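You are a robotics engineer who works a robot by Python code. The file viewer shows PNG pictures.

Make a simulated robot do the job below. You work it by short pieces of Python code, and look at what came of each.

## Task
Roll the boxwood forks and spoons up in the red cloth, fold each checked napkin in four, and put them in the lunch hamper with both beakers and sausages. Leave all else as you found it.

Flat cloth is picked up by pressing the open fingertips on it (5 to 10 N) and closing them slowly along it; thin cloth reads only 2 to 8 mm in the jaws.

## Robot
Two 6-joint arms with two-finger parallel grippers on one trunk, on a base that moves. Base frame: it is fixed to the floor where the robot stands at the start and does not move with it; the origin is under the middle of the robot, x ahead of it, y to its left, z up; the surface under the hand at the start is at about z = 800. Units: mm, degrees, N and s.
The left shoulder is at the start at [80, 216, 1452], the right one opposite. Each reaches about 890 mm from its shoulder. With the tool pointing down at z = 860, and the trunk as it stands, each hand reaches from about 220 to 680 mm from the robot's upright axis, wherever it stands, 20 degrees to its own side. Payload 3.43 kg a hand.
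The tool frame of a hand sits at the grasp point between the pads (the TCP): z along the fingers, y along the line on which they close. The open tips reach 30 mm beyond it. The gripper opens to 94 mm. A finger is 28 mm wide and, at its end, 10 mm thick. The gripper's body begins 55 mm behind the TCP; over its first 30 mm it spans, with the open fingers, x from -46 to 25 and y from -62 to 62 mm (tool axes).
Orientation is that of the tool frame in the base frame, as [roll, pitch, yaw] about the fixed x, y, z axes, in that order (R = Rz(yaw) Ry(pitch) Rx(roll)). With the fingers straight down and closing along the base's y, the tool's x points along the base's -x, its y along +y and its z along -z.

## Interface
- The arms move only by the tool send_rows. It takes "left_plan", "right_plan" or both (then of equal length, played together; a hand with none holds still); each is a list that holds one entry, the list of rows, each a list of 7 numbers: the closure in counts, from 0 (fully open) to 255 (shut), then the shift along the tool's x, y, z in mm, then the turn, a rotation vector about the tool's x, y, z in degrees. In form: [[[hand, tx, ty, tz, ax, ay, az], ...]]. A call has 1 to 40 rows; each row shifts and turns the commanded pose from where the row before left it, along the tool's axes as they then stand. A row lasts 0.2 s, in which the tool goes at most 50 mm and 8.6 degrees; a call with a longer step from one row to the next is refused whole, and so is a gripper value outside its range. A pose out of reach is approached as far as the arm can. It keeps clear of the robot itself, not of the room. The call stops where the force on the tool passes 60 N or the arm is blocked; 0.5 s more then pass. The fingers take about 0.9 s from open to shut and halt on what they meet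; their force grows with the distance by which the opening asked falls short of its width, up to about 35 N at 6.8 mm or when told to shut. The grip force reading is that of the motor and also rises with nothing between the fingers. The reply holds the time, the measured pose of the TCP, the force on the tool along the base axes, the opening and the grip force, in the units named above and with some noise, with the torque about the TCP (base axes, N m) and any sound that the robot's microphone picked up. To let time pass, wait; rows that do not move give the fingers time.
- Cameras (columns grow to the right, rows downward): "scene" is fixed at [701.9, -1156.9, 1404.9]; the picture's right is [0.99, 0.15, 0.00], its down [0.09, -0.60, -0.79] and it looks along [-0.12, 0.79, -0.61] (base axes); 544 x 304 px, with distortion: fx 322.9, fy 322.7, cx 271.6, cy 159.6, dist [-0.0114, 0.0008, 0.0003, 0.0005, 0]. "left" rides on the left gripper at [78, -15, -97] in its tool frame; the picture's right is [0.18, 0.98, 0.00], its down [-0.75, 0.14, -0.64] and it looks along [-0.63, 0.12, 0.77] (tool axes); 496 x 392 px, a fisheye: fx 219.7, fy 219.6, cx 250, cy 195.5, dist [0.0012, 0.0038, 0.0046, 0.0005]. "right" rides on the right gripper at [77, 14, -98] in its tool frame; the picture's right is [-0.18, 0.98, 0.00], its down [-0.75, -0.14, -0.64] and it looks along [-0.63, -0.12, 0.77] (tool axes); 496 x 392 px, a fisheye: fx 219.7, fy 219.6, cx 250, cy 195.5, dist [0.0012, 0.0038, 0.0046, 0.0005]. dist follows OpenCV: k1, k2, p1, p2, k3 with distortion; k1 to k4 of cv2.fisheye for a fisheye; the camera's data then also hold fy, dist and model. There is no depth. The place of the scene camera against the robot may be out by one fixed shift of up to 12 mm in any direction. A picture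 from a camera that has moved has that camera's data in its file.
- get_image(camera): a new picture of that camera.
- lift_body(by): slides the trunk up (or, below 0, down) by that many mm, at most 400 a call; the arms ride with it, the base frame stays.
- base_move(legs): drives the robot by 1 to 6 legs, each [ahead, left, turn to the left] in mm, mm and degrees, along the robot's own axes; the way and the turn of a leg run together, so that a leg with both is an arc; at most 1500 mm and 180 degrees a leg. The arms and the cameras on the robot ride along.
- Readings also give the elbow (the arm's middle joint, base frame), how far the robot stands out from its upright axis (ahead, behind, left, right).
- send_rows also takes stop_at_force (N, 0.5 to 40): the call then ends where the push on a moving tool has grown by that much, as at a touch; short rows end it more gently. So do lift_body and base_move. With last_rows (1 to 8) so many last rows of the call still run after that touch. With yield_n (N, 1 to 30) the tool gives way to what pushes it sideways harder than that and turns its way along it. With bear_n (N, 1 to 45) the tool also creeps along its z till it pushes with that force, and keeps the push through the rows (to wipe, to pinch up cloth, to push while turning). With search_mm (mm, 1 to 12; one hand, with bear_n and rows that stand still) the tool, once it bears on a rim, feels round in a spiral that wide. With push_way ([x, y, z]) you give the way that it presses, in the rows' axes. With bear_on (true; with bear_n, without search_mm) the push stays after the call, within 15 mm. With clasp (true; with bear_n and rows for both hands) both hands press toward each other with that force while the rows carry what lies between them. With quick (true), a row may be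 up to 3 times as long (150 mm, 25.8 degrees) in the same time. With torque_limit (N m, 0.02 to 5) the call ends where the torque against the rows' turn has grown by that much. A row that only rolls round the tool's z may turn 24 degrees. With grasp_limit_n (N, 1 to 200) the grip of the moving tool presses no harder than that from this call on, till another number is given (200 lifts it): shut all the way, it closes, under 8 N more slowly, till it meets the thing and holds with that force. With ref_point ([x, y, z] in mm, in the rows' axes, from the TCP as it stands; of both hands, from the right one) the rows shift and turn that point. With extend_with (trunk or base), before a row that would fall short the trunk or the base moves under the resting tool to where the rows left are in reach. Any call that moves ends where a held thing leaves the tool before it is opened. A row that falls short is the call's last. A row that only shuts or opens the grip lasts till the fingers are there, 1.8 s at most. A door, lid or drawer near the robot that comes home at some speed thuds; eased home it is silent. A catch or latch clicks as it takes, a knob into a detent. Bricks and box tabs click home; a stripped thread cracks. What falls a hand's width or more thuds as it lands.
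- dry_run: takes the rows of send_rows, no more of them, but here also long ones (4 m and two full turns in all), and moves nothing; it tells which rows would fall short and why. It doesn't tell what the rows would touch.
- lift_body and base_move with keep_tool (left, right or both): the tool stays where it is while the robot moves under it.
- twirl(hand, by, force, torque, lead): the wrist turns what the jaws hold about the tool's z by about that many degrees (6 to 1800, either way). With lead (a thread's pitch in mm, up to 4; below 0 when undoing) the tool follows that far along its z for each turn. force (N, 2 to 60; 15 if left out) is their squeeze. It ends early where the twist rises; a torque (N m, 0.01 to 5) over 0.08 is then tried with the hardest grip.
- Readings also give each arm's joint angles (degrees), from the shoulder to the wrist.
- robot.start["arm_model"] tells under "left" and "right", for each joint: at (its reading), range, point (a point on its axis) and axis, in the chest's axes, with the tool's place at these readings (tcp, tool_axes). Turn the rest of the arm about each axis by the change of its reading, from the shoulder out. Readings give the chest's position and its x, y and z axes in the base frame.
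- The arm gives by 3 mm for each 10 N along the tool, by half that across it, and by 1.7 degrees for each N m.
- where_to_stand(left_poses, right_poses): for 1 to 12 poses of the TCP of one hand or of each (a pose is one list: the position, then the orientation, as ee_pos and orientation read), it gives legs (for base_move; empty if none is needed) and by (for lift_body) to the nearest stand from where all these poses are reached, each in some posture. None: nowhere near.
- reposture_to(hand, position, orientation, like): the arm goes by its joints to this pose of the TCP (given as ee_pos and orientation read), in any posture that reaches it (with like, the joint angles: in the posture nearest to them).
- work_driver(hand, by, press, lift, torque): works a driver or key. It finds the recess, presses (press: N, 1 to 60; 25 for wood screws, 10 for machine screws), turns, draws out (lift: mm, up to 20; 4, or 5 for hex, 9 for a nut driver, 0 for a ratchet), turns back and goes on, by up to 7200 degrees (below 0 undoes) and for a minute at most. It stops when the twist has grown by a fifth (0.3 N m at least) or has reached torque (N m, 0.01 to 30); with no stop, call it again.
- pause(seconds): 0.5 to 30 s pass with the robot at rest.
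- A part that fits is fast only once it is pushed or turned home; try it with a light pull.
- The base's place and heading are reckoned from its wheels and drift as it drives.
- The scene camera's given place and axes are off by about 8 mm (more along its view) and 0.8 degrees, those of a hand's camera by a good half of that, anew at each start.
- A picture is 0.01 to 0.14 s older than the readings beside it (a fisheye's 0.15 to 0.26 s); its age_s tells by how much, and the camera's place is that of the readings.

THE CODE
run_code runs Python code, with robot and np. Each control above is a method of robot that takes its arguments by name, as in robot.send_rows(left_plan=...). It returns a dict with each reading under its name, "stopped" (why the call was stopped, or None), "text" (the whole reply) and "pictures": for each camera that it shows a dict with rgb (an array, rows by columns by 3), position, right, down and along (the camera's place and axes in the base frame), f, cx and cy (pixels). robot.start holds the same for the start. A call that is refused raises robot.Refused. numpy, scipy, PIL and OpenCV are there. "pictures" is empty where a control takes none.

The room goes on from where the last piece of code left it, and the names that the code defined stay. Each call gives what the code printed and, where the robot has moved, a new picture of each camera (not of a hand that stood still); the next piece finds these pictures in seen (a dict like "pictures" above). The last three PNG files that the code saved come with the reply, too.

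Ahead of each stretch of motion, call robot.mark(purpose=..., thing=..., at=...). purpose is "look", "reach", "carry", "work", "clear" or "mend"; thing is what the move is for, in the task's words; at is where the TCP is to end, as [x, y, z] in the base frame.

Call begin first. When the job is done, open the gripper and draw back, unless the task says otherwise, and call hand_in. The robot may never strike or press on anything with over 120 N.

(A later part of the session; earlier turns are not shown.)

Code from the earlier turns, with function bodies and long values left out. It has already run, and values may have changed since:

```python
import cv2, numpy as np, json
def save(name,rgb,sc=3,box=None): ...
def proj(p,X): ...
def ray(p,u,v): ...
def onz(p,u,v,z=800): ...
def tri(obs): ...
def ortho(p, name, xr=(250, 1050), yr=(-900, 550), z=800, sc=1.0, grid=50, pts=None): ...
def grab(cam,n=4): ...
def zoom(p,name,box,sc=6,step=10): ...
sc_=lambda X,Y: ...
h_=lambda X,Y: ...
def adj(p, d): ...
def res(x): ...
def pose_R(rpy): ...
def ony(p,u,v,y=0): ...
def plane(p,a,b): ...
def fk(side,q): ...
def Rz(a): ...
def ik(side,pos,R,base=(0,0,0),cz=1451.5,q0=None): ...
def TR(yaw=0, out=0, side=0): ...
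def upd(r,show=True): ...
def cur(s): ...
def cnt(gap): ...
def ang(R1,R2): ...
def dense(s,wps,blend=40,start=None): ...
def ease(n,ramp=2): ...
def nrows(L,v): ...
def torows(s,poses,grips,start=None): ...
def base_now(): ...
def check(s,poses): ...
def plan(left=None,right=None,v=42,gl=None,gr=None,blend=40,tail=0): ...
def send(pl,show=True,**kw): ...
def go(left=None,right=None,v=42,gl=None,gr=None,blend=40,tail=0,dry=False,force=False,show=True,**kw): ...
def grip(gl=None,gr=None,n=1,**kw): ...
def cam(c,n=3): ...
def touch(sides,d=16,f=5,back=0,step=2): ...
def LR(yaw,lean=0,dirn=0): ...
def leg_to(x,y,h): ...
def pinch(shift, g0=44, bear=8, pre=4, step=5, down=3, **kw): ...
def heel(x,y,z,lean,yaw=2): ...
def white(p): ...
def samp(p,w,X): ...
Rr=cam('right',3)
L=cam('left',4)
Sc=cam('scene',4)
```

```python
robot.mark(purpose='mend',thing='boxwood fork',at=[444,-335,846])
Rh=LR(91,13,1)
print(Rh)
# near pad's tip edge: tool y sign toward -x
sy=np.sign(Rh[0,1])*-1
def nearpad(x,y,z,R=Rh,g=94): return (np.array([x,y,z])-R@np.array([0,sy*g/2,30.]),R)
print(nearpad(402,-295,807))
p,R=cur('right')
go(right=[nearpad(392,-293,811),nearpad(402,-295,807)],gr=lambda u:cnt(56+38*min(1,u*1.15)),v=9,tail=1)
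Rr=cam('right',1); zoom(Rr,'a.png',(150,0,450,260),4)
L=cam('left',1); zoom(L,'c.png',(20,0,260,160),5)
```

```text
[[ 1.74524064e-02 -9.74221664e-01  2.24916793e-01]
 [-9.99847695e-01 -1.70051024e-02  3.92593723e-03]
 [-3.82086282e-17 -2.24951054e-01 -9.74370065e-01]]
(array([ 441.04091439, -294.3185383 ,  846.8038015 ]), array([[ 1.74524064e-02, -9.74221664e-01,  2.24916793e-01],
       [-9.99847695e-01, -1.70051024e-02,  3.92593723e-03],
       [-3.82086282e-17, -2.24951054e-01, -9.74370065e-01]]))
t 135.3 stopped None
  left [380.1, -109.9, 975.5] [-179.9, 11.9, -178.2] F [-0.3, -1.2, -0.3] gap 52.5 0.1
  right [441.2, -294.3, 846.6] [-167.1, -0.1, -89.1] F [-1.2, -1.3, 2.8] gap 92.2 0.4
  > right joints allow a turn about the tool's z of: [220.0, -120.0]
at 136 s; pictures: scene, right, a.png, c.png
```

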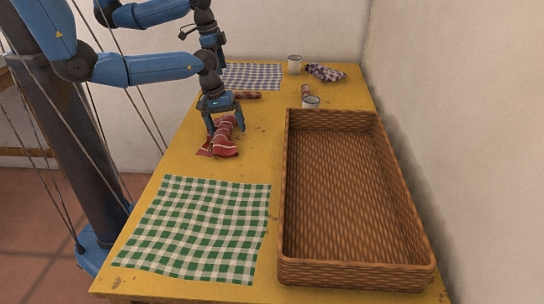

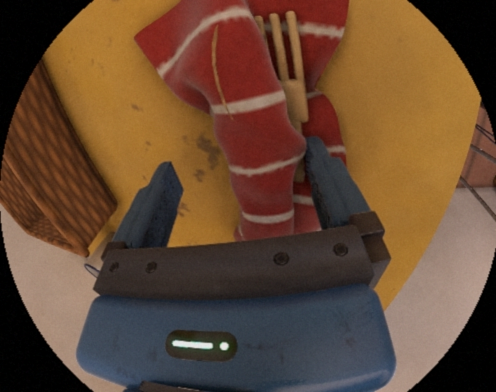

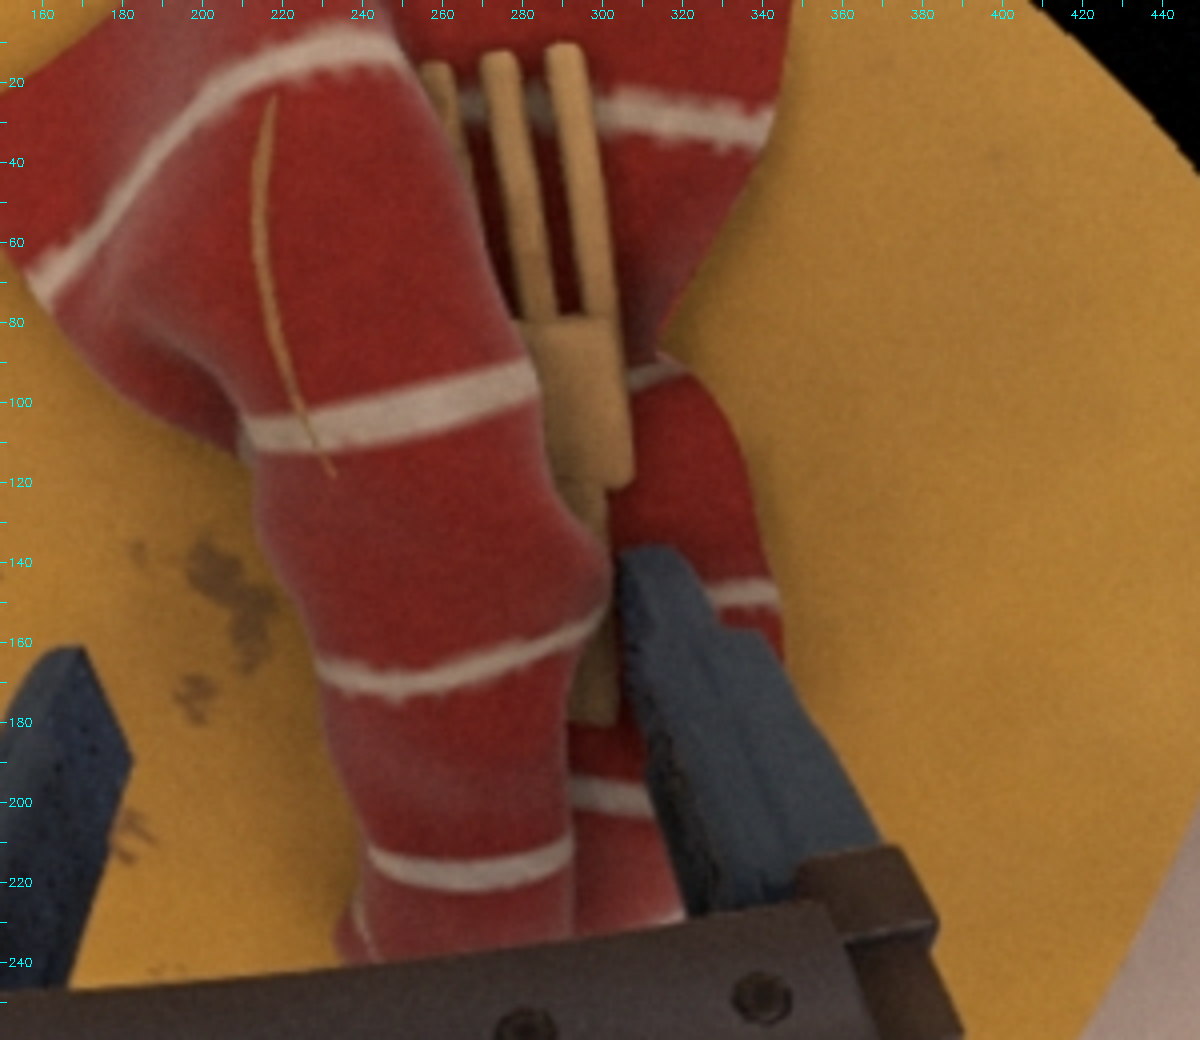

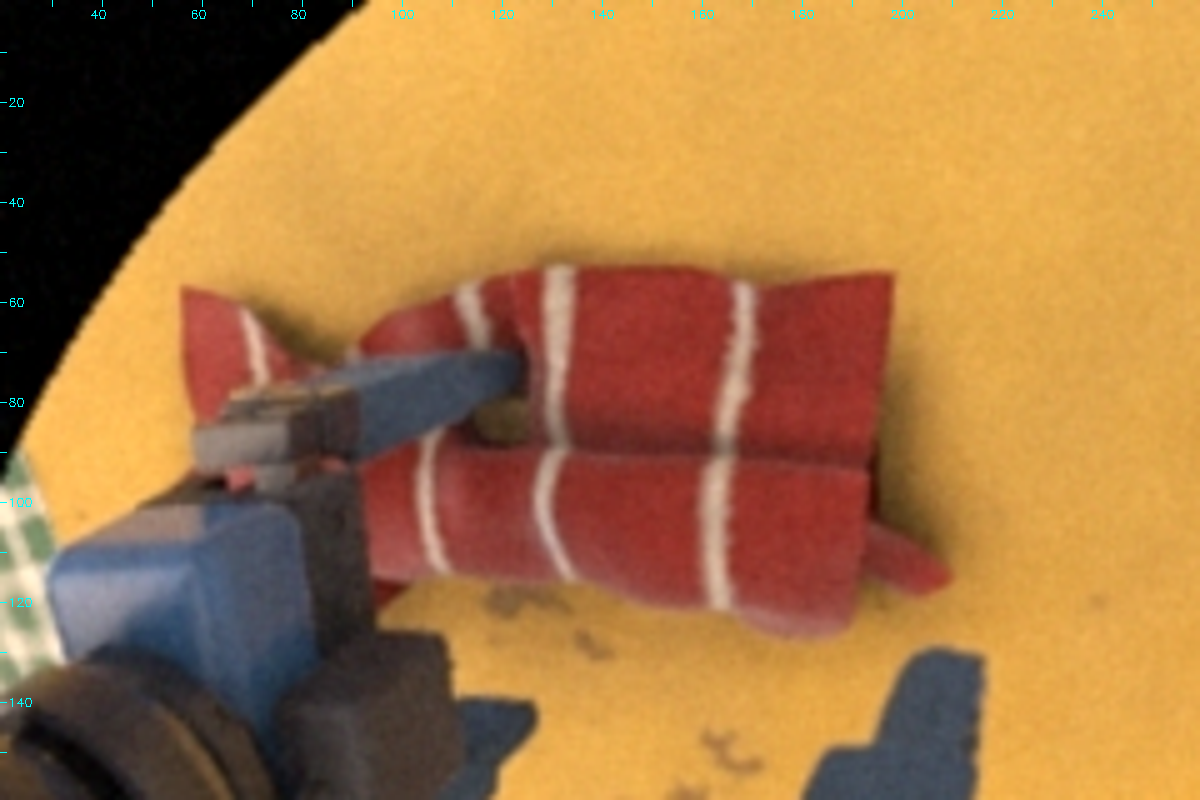

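```python
go(right=[nearpad(405,-300,807),nearpad(406,-345,807)],gr=0,v=8,blend=3)
Rr=cam('right',1); zoom(Rr,'a.png',(150,0,450,260),4)
L=cam('left',1); zoom(L,'c.png',(20,0,260,160),5)
```

```text
t 141.9 stopped None
  left [380.1, -109.9, 975.4] [-179.9, 11.9, -178.2] F [-0.5, -1.2, -0.2] gap 52.5 0.0
  right [444.7, -343.9, 846.6] [-167.1, -0.1, -89.1] F [0.2, -0.6, 0.9] gap 92.2 0.1
  > right joints allow a turn about the tool's z of: [220.0, -110.0]
at 142 s; pictures: scene, right, a.png, c.png
```

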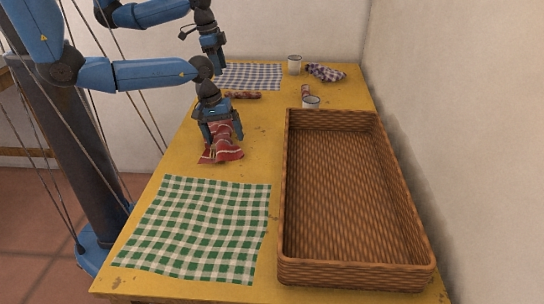

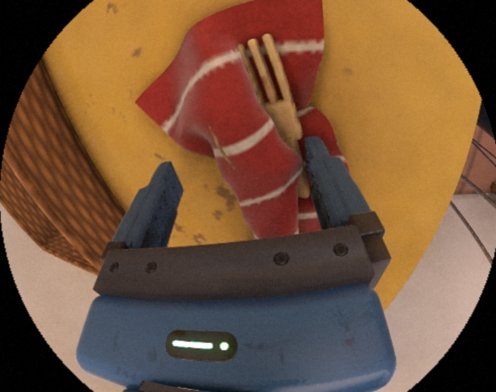

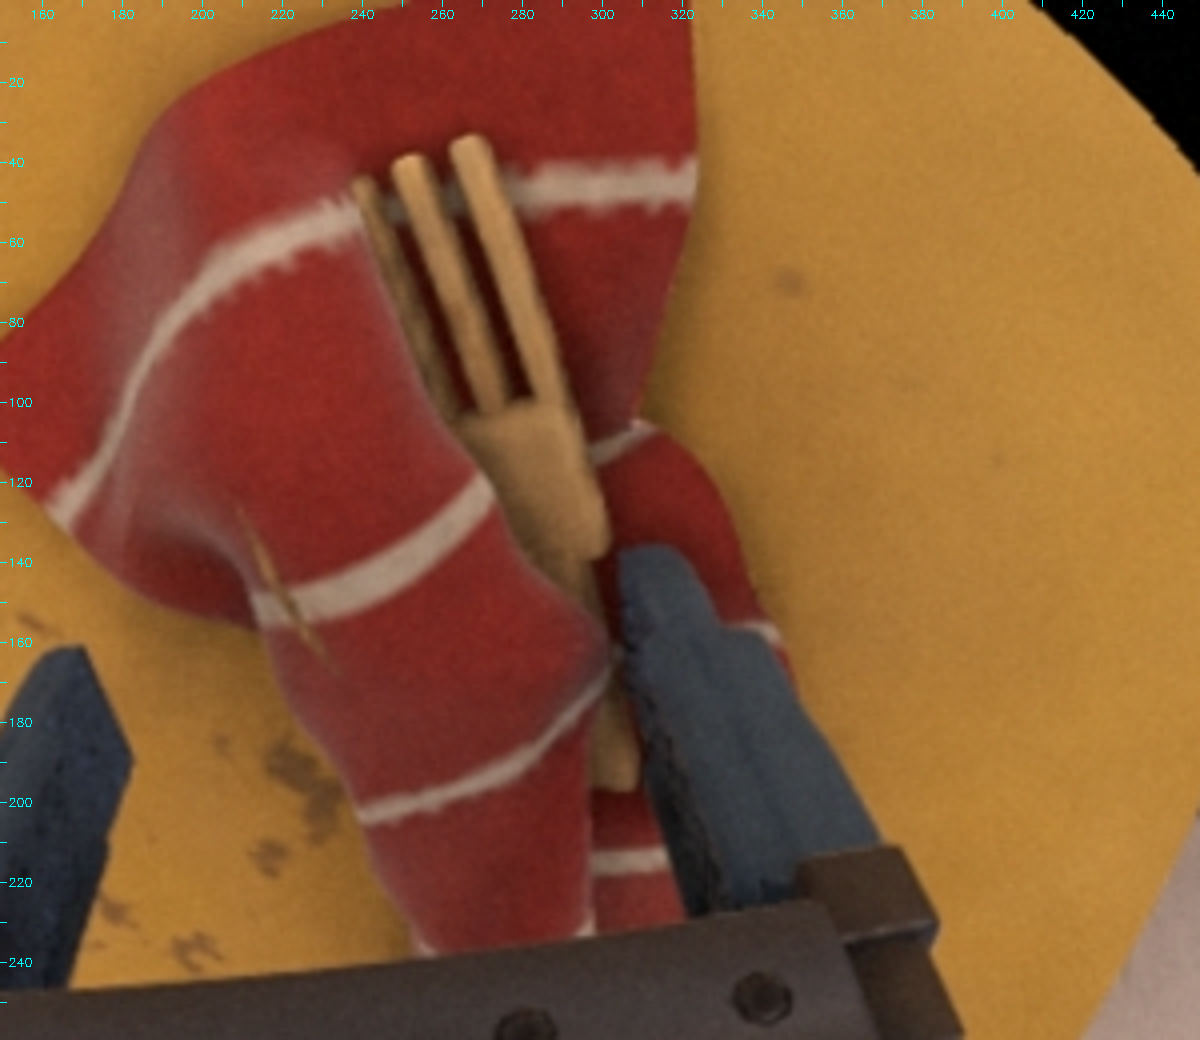

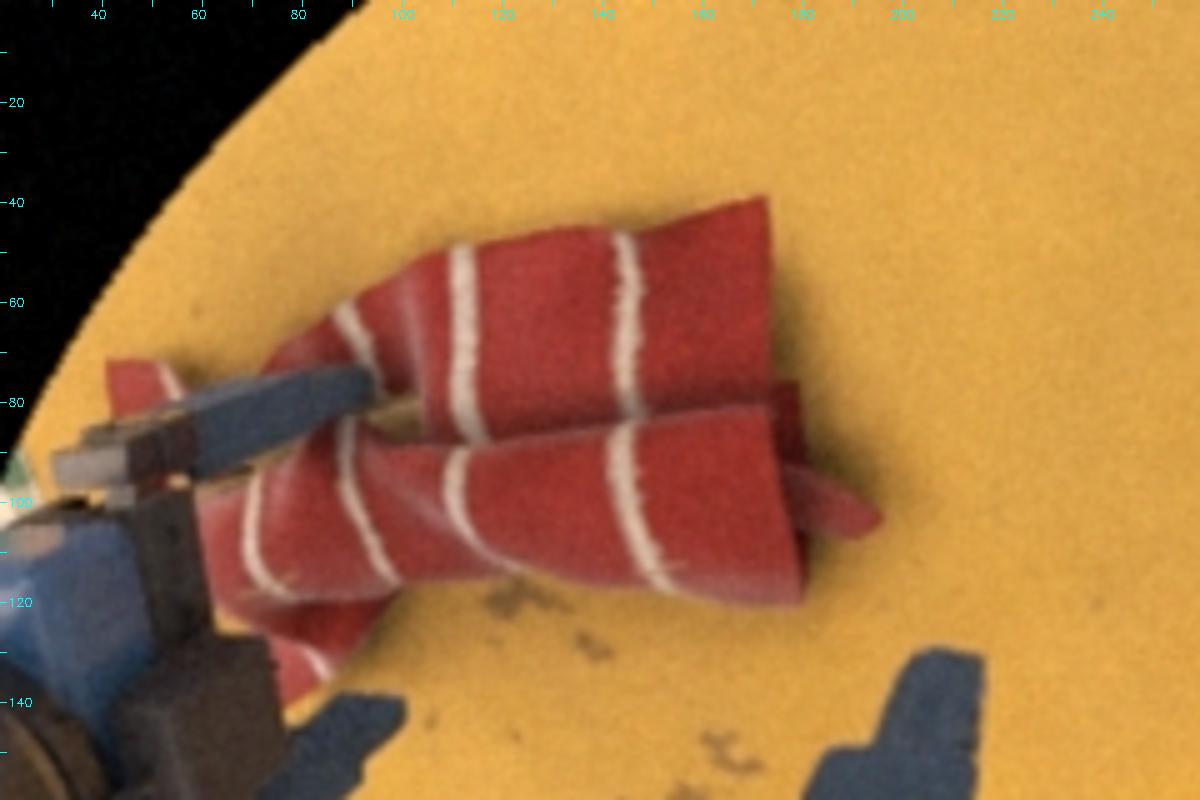

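```python
Rr=cam('right',3);L=cam('left',3)
ortho(Rr,'a.png',xr=(330,530),yr=(-480,-230),z=808,sc=4,grid=25)
ortho(L,'b.png',xr=(310,510),yr=(-420,-170),z=803,sc=4,grid=25)
p,R=cur('right')
for dx in (14,-14):
    X=p+R@[dx,sy*46.1,30]; print(X.round(1),proj(Rr,X).round(1))
```

```text
[ 406.7 -358.6  807.1] [304.8 136.9]
[ 406.2 -330.6  807. ] [306.3 171.6]
at 142 s; pictures: a.png, b.png
```

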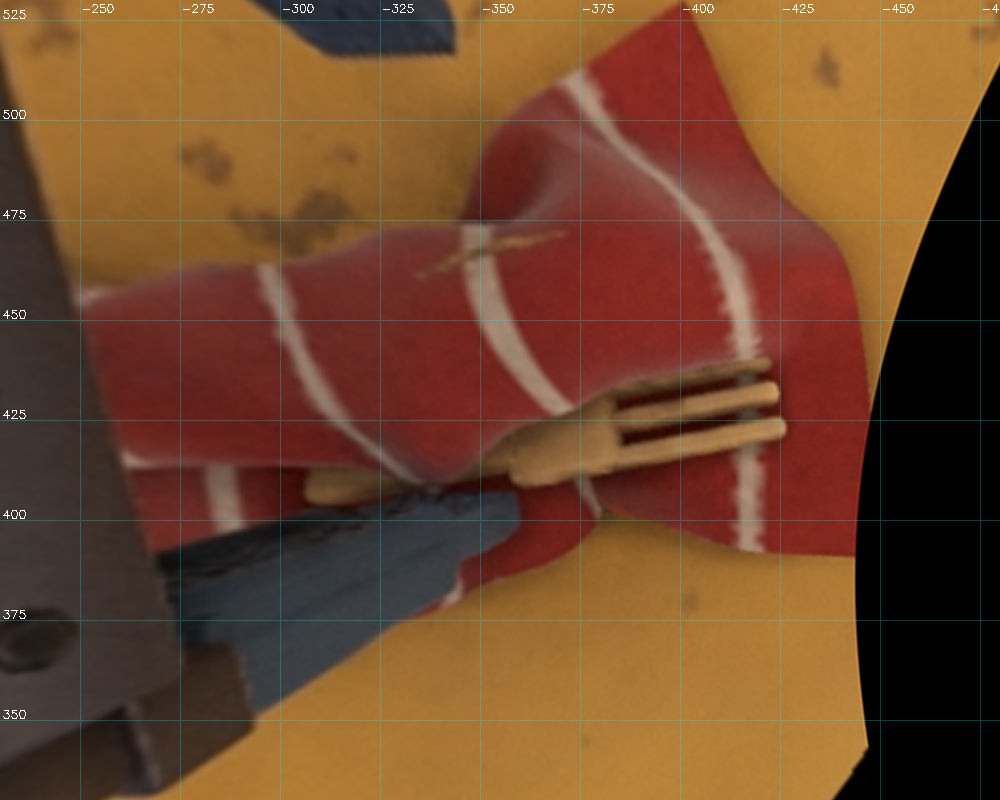

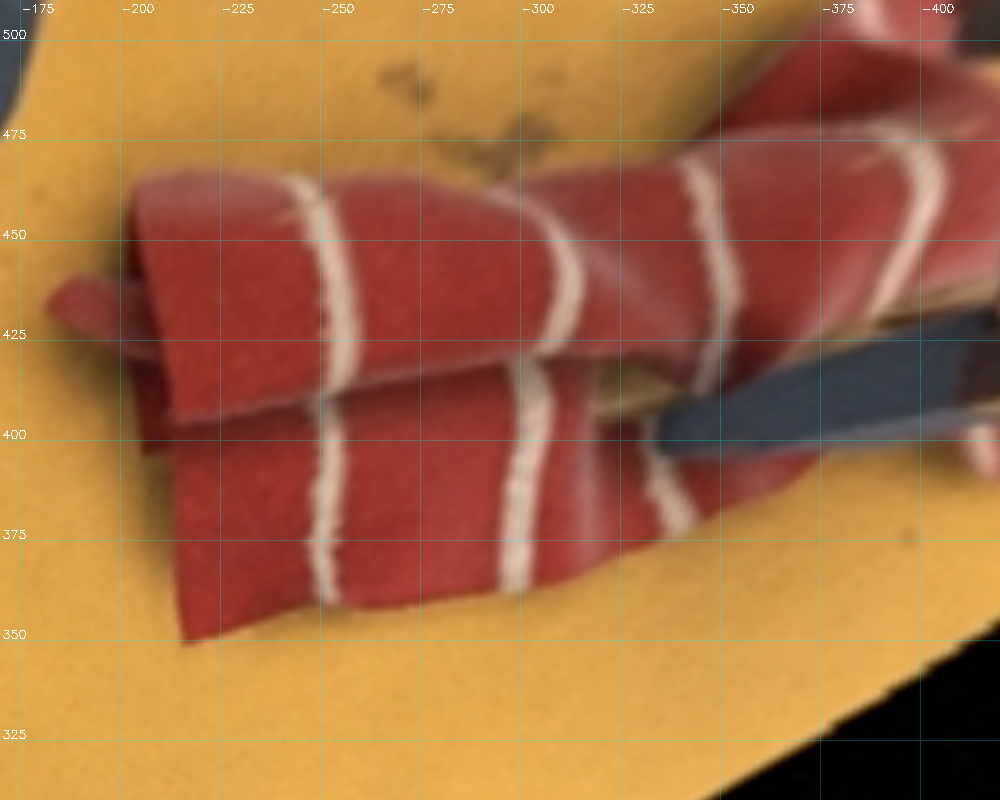

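```python
robot.mark(purpose='mend',thing='red cloth',at=[370,-225,833])
Rl=LR(5,14,-85)
def tipat(x,y,z,R): return (np.array([x,y,z])-R@[0,0,30.],R)
Rh2=LR(112,13,22)
def corner(x,y,z,R=Rh2): return (np.array([x,y,z])-R@np.array([14,sy*46.1,30.]),R)
go(left=[tipat(372,-215,860,Rl),tipat(370,-230,809,Rl)],gl=255,right=[corner(404,-353,810,LR(100,13,10)),corner(413.5,-353,807.5)],v=30,tail=2,show=False)
r=send({'left_plan':[[[255,0,0,0,0,0,0]]*5]},bear_n=8,bear_on=True)
Rr=cam('right',2); zoom(Rr,'a.png',(150,0,450,260),4)
L=cam('left',1); zoom(L,'c.png',(0,0,400,260),3)
```

```text
t 145.9 stopped None
  left [369.9, -223.5, 832.7] [-166.1, -0.1, -174.8] F [0.1, 1.0, 2.4] gap 0.0 19.0
  right [443.7, -325.6, 847.3] [-166.8, 0.1, -67.9] F [-1.6, -2.4, 0.6] gap 92.2 0.2
  > left joints allow a turn about the tool's z of: [190.0, -150.0]
at 146 s; pictures: scene, right, left, a.png, c.png
```

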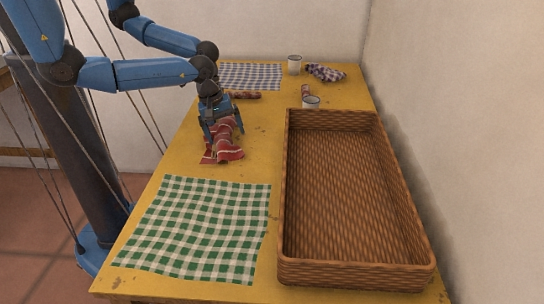

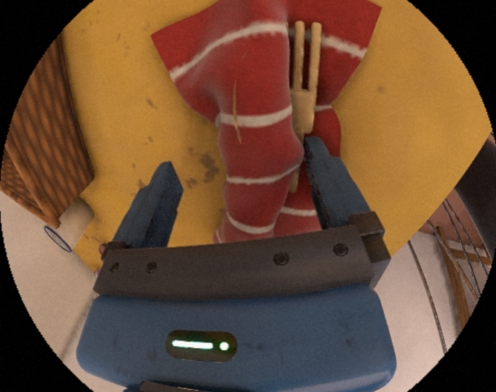

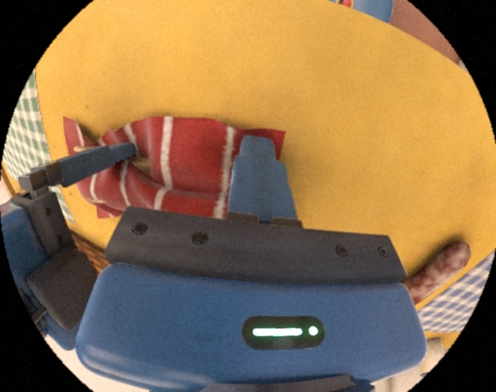

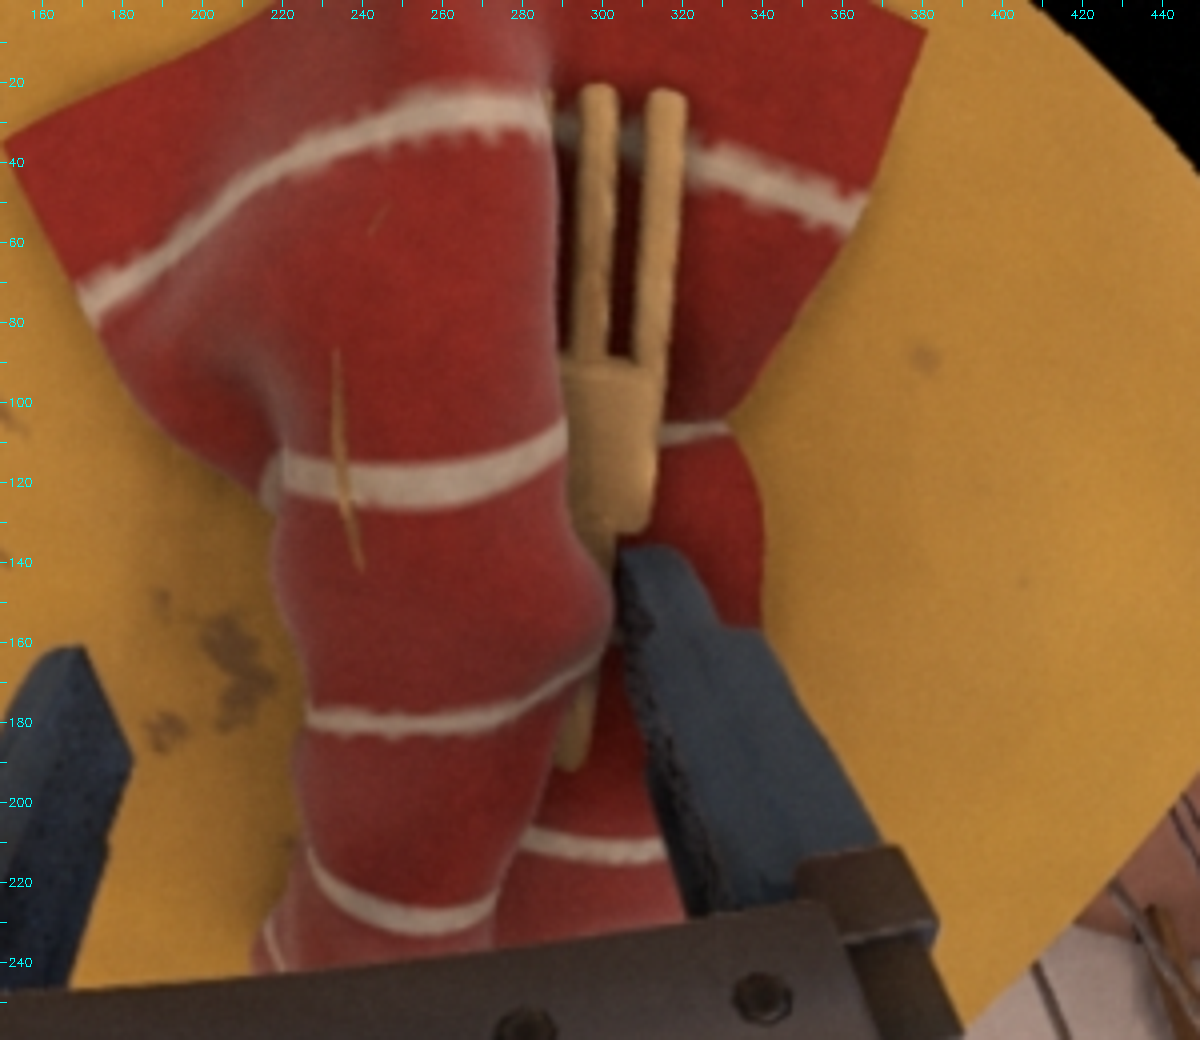

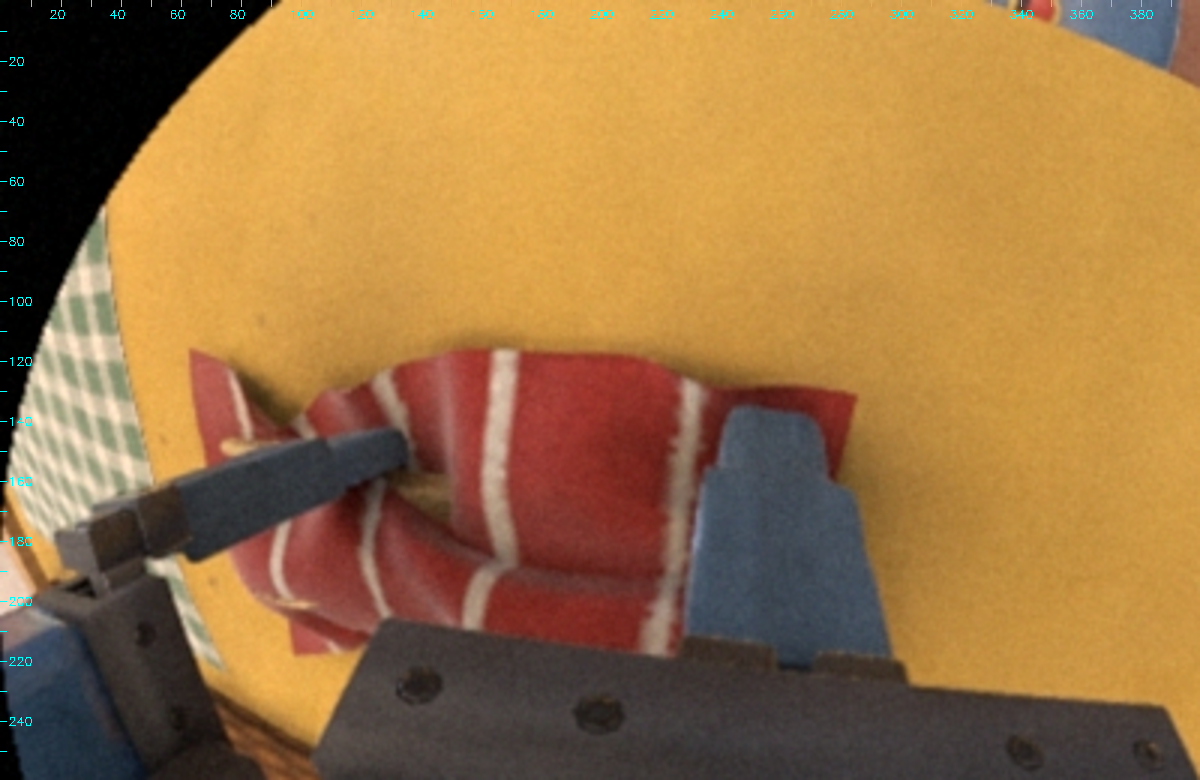

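```python
r=send({'left_plan':[[[255,0,0,0,0,0,0]]*3]},bear_n=9,bear_on=True)
robot.mark(purpose='mend',thing='boxwood fork',at=[452,-365,847])
go(right=[corner(415.5,-357,807.3),corner(422,-392,807.3)],gr=0,v=7,blend=3)
Rr=cam('right',2); zoom(Rr,'a.png',(150,0,450,260),4)
L=cam('left',1); zoom(L,'c.png',(0,60,320,260),4)
```

```text
t 147.2 stopped None
  left [370.1, -224.2, 832.5] [-166.1, 0.0, -174.8] F [-0.2, 2.3, 9.4] gap 0.0 19.3
  right [443.3, -325.6, 847.4] [-166.8, 0.1, -67.9] F [-1.5, -2.4, 0.7] gap 92.2 0.1
  > left joints allow a turn about the tool's z of: [190.0, -150.0]
t 149.1 stopped None
  left [371.4, -226.0, 832.4] [-165.6, 0.1, -174.8] F [0.1, -3.8, 11.3] gap 0.0 19.6
  right [451.6, -363.0, 847.3] [-166.7, 0.7, -68.3] F [-3.6, 5.8, 1.5] gap 92.2 0.1
  > right joints allow a turn about the tool's z of: [250.0, -80.0]
at 150 s; pictures: scene, right, a.png, c.png
```

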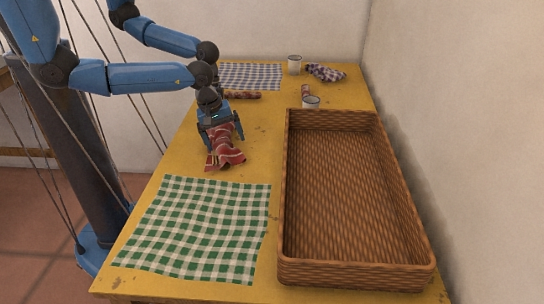

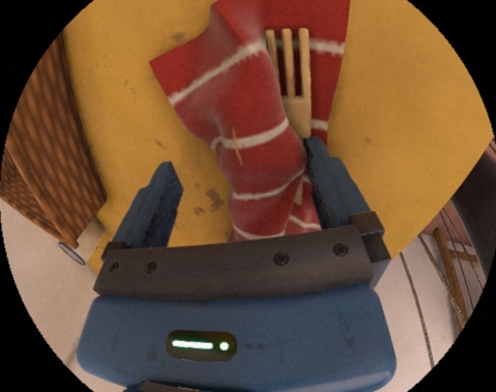

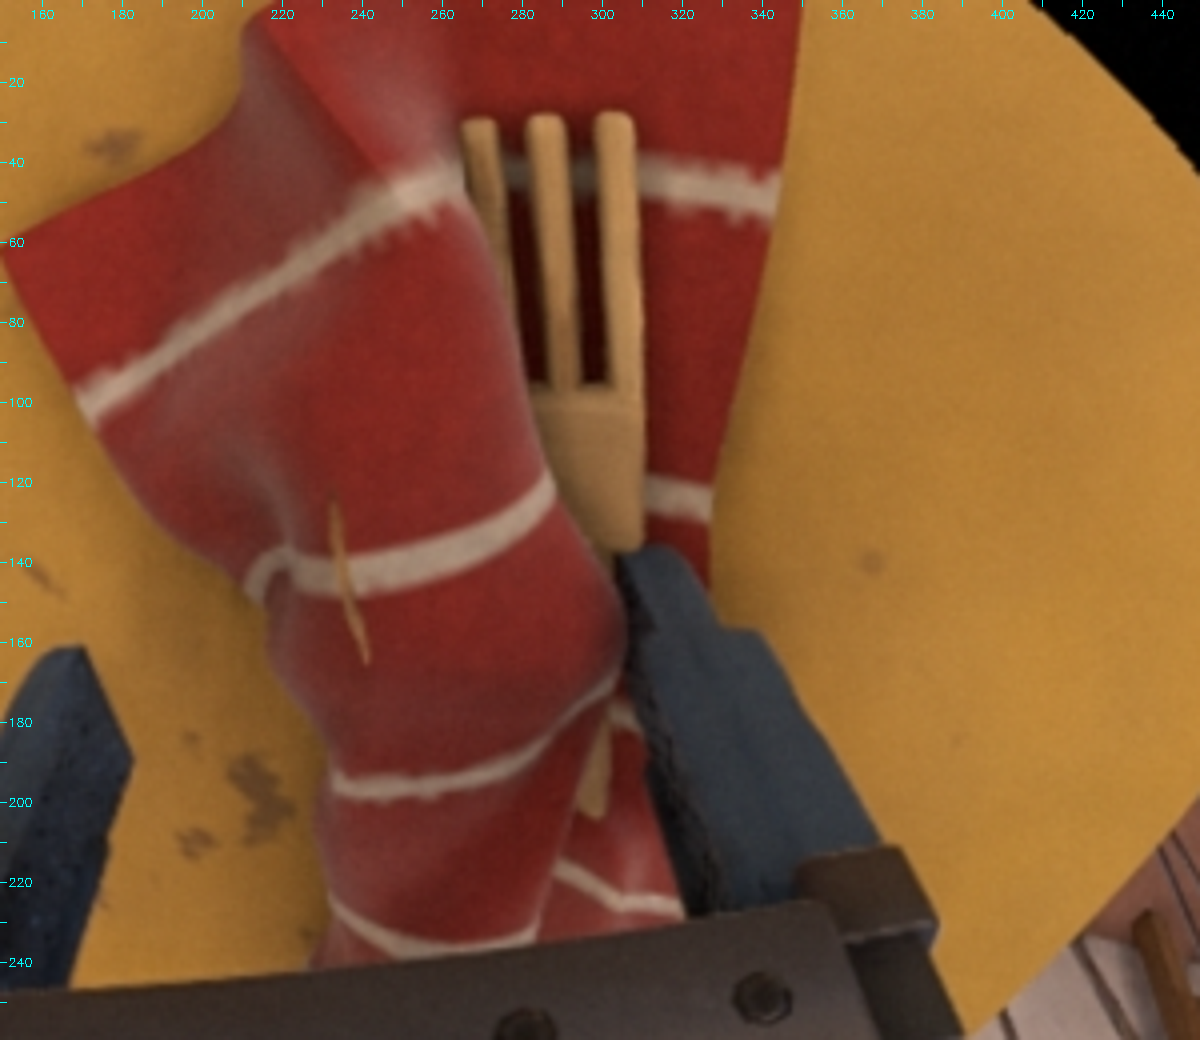

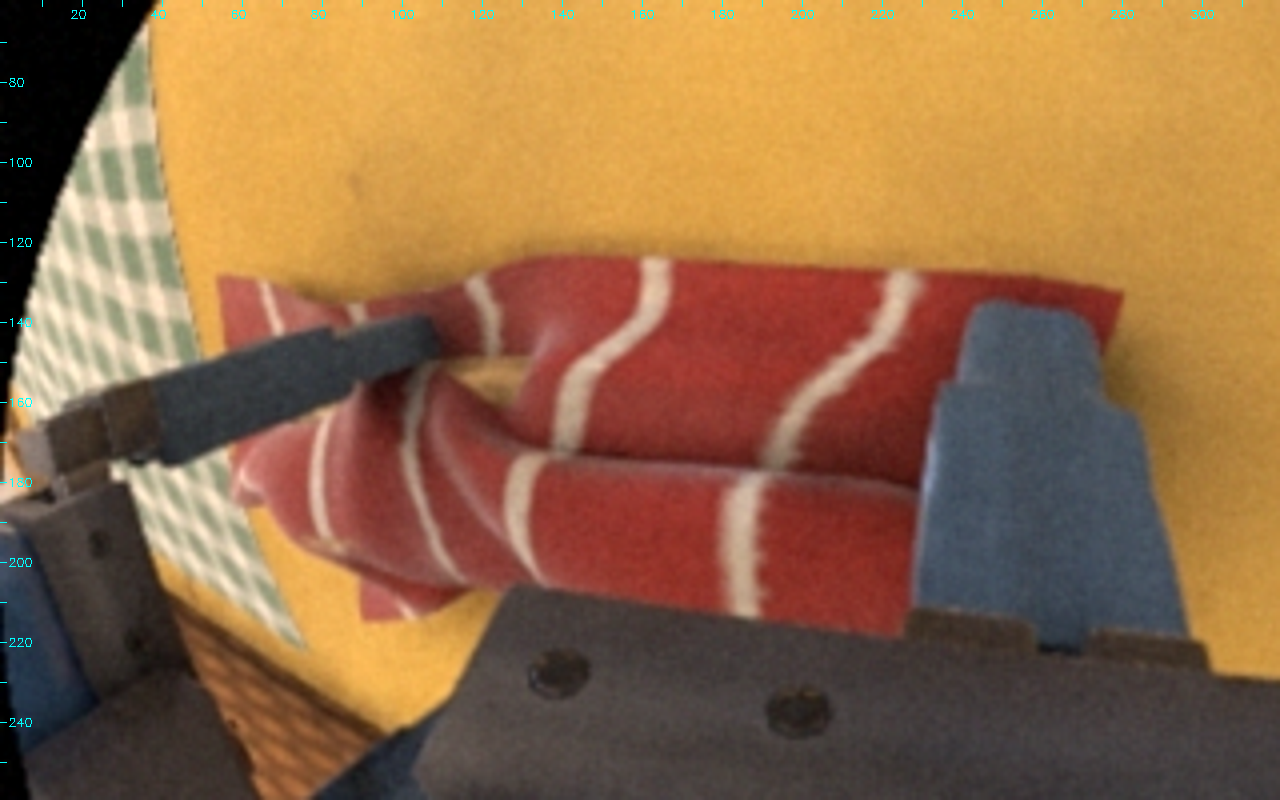

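```python
r=send({'left_plan':[[[255,0,0,0,0,0,0]]*4]},bear_n=20,bear_on=True,show=False)
go(right=[corner(425,-412,807.3)],gr=0,v=3,stop_at_force=14)
Rr=cam('right',2); zoom(Rr,'a.png',(150,0,450,260),4)
L=cam('left',1); zoom(L,'c.png',(0,60,320,260),4)
```

```text
t 157.8 stopped None
  left [372.6, -228.2, 832.3] [-165.6, 0.1, -174.7] F [-0.1, -3.6, 22.0] gap 0.0 19.3
  right [456.3, -386.6, 846.4] [-167.2, -0.4, -67.6] F [-1.4, -2.1, 0.0] gap 92.2 0.0
  > right joints allow a turn about the tool's z of: [260.0, -80.0]
at 159 s; pictures: scene, right, a.png, c.png
```

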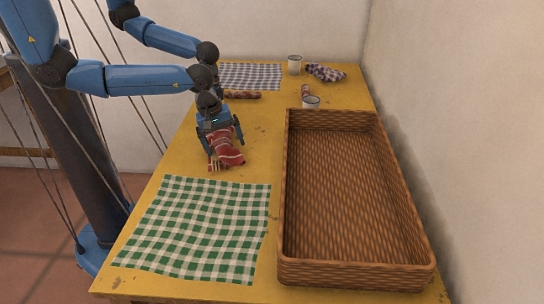

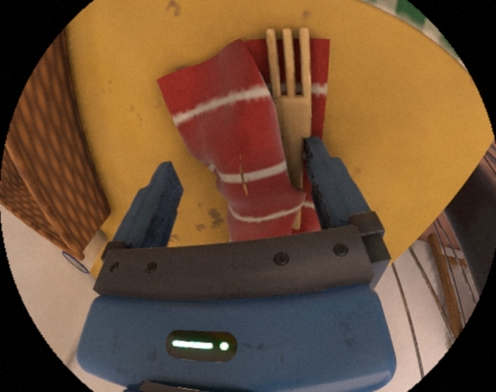

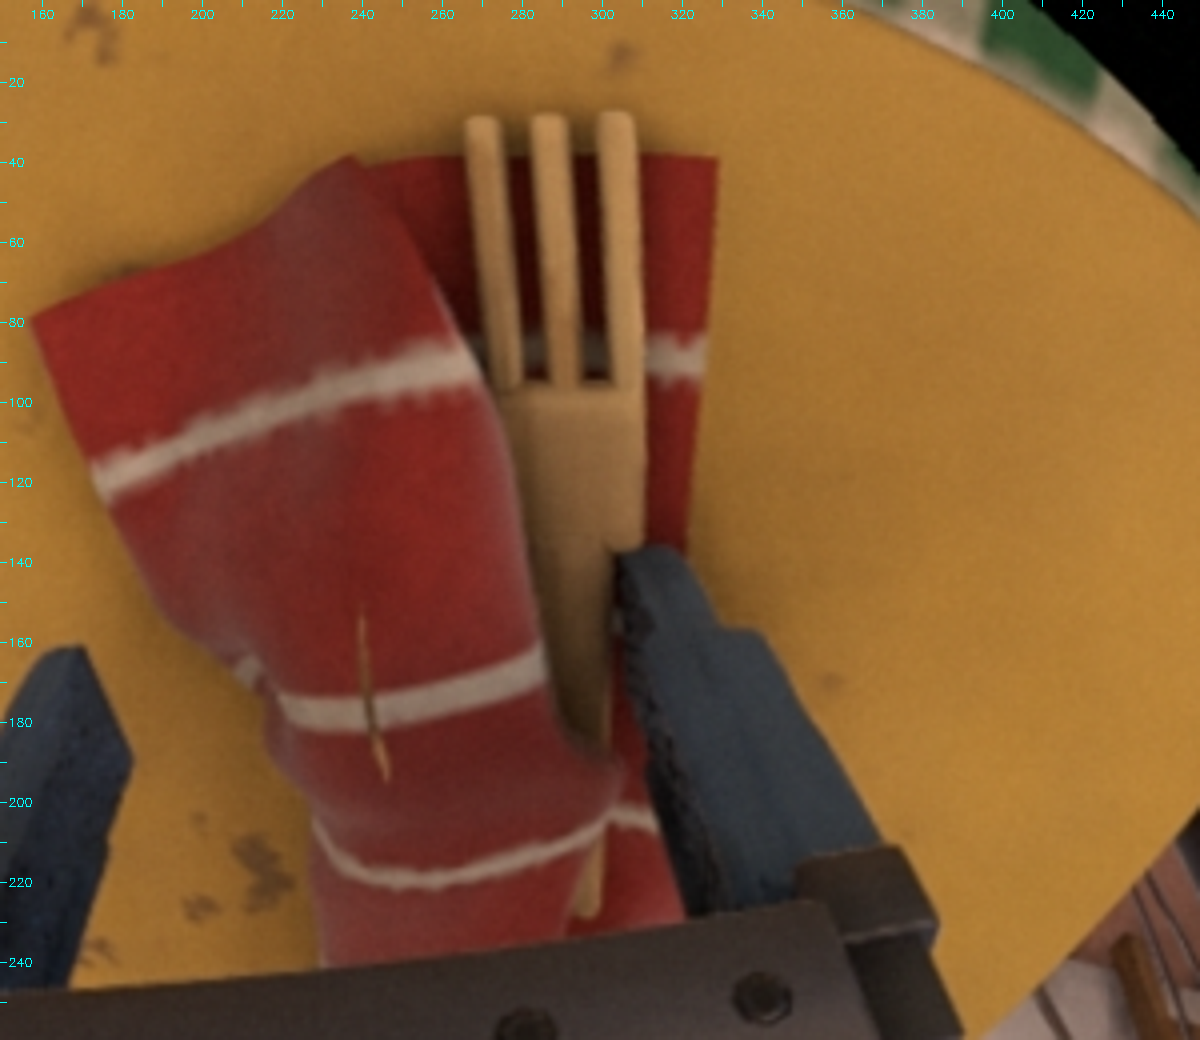

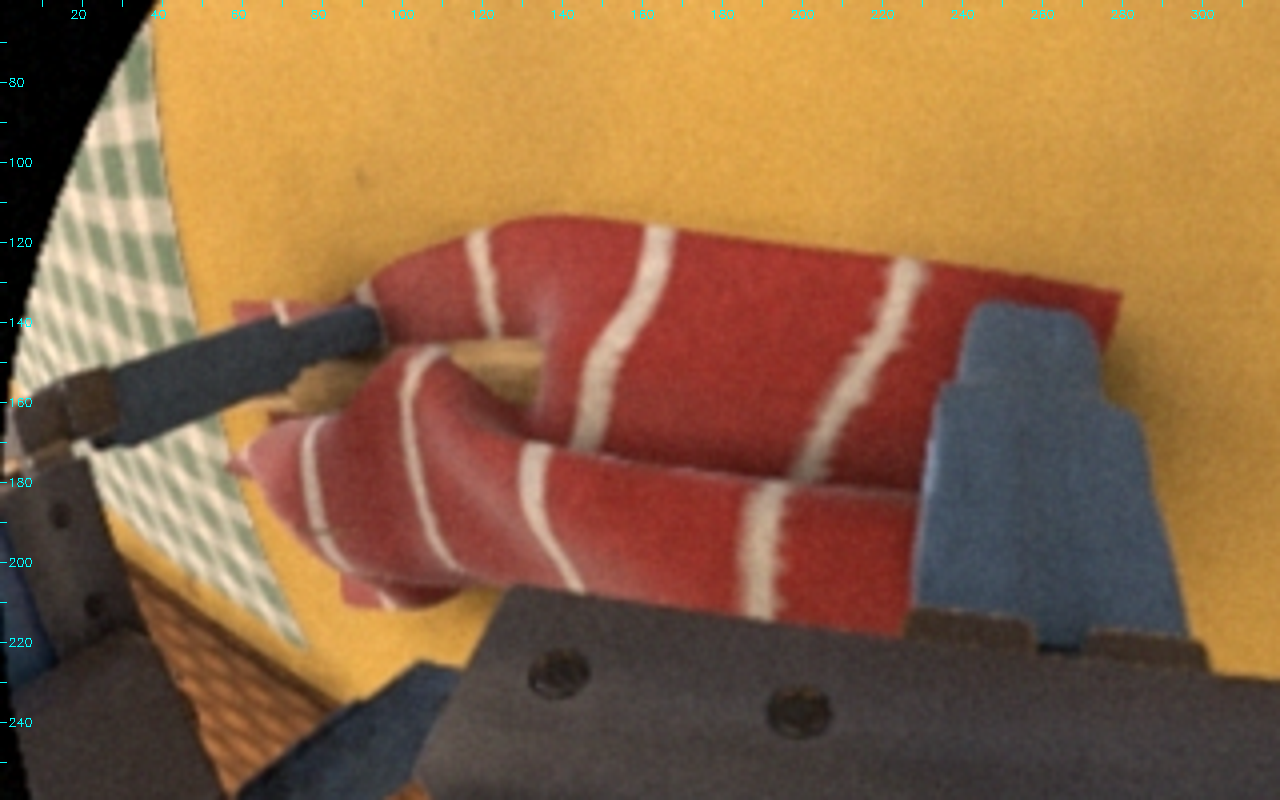

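```python
go(right=[corner(433,-440,807.3)],gr=0,v=5,stop_at_force=14)
Rr=cam('right',2); ortho(Rr,'a.png',xr=(350,550),yr=(-560,-310),z=808,sc=4,grid=25)
L=cam('left',1); zoom(L,'c.png',(0,60,320,260),4)
Sc=cam('scene',2); zoom(Sc,'b.png',(170,110,270,190),10)
```

```text
t 160.5 stopped None
  left [372.5, -228.2, 832.3] [-165.6, 0.1, -174.7] F [-0.1, -3.7, 22.1] gap 0.0 19.5
  right [463.0, -412.9, 847.4] [-167.2, -0.2, -68.1] F [-1.0, -0.9, 0.5] gap 92.2 0.0
  > right joints allow a turn about the tool's z of: [260.0, -80.0]
at 161 s; pictures: scene, right, a.png, c.png, b.png
```

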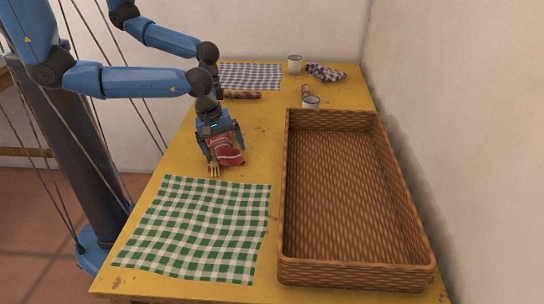

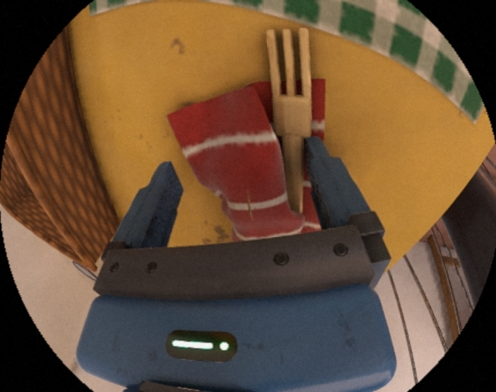

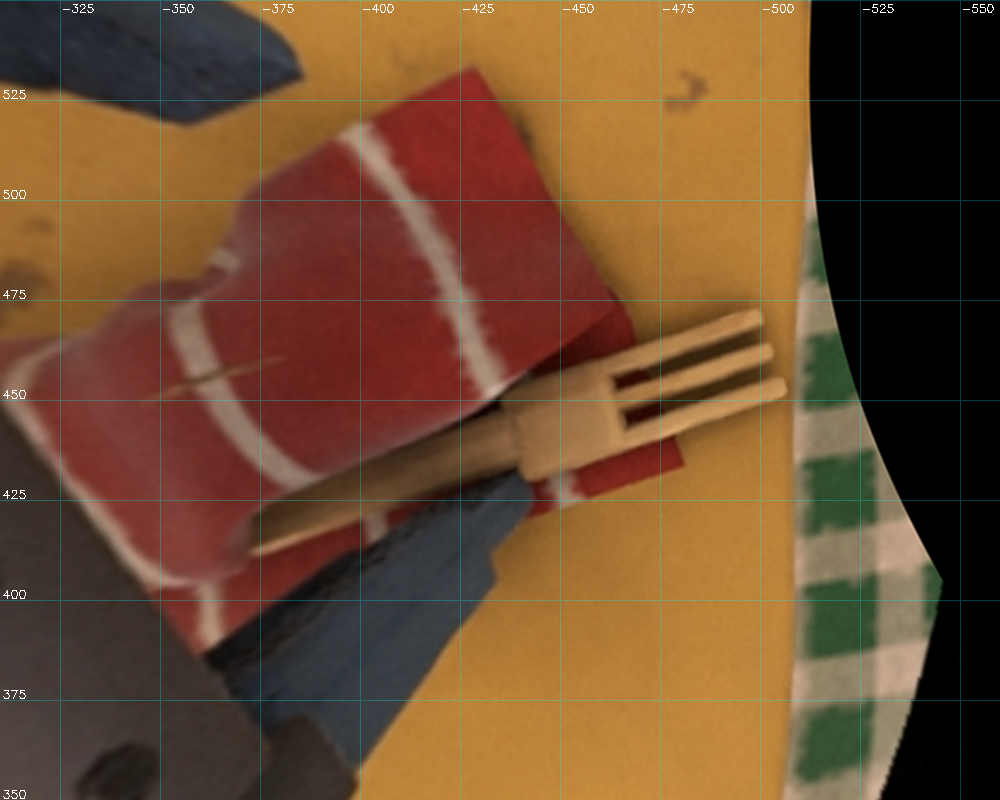

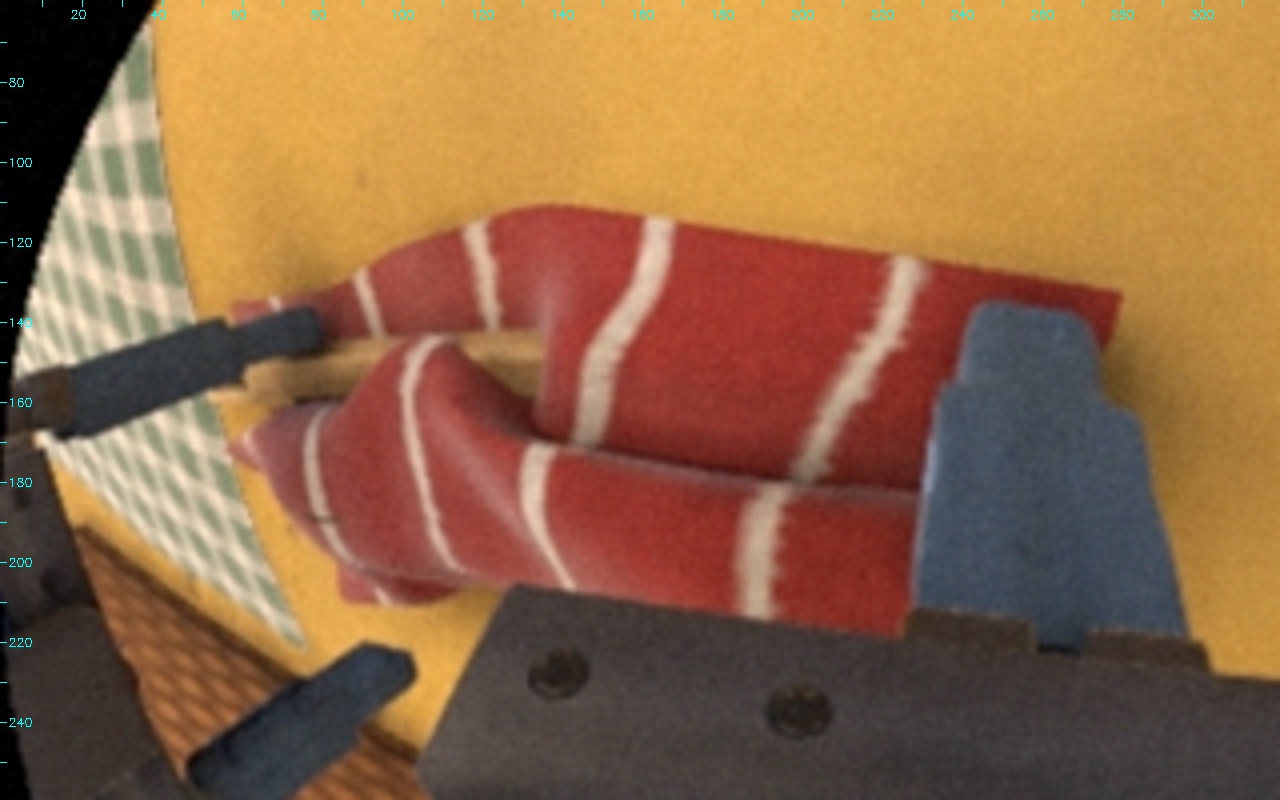

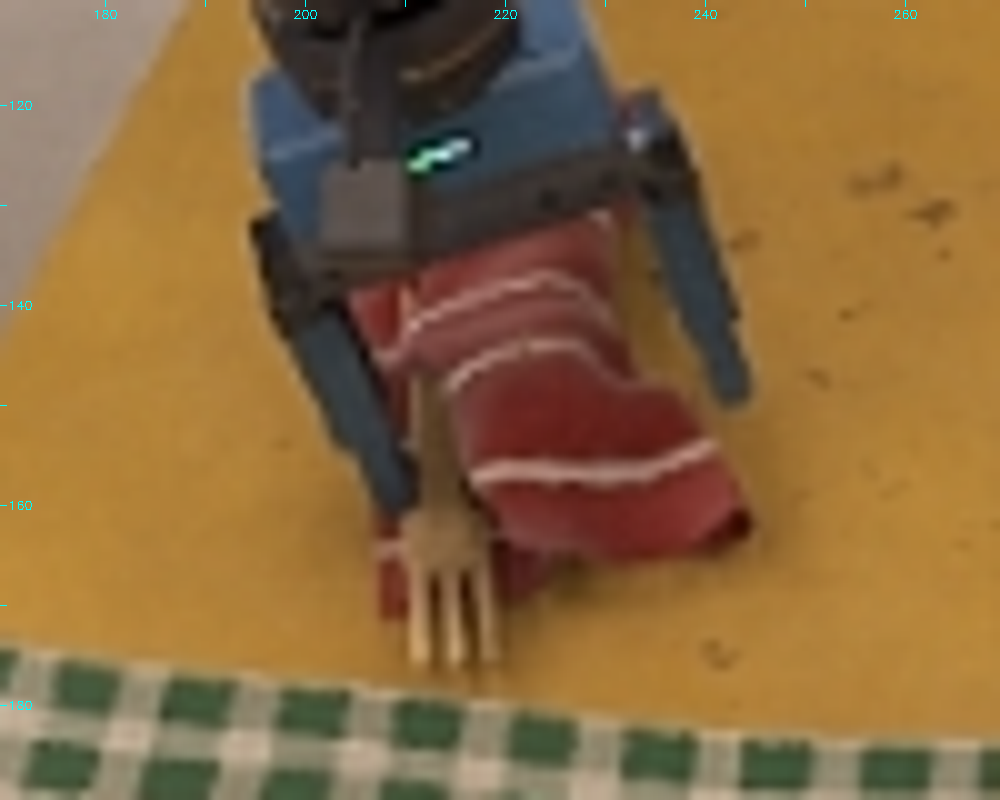

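```python
robot.mark(purpose='mend',thing='boxwood fork',at=[457,-487,834])
Rg=TR(109)
go(right=[([458,-420,864],LR(111,8,22)),([456,-482,858],Rg),([457,-486,834.5],Rg)],gr=lambda u:cnt(94 if u<.25 else 42),v=18,tail=1,show=False)
r=grip(gr=255,grasp_limit_n=20)
Rr=cam('right',1); zoom(Rr,'a.png',(100,0,400,260),4)
```

```text
t 165.8 stopped None
  left [372.5, -228.0, 832.3] [-165.6, 0.1, -174.8] F [0.1, -3.3, 22.1] gap 0.0 19.1
  right [458.1, -486.0, 836.3] [-179.8, 0.0, -70.6] F [0.0, -3.2, 5.2] gap 0.6 0.0
  > right joints allow a turn about the tool's z of: [270.0, -70.0]
at 166 s; pictures: scene, right, a.png
```

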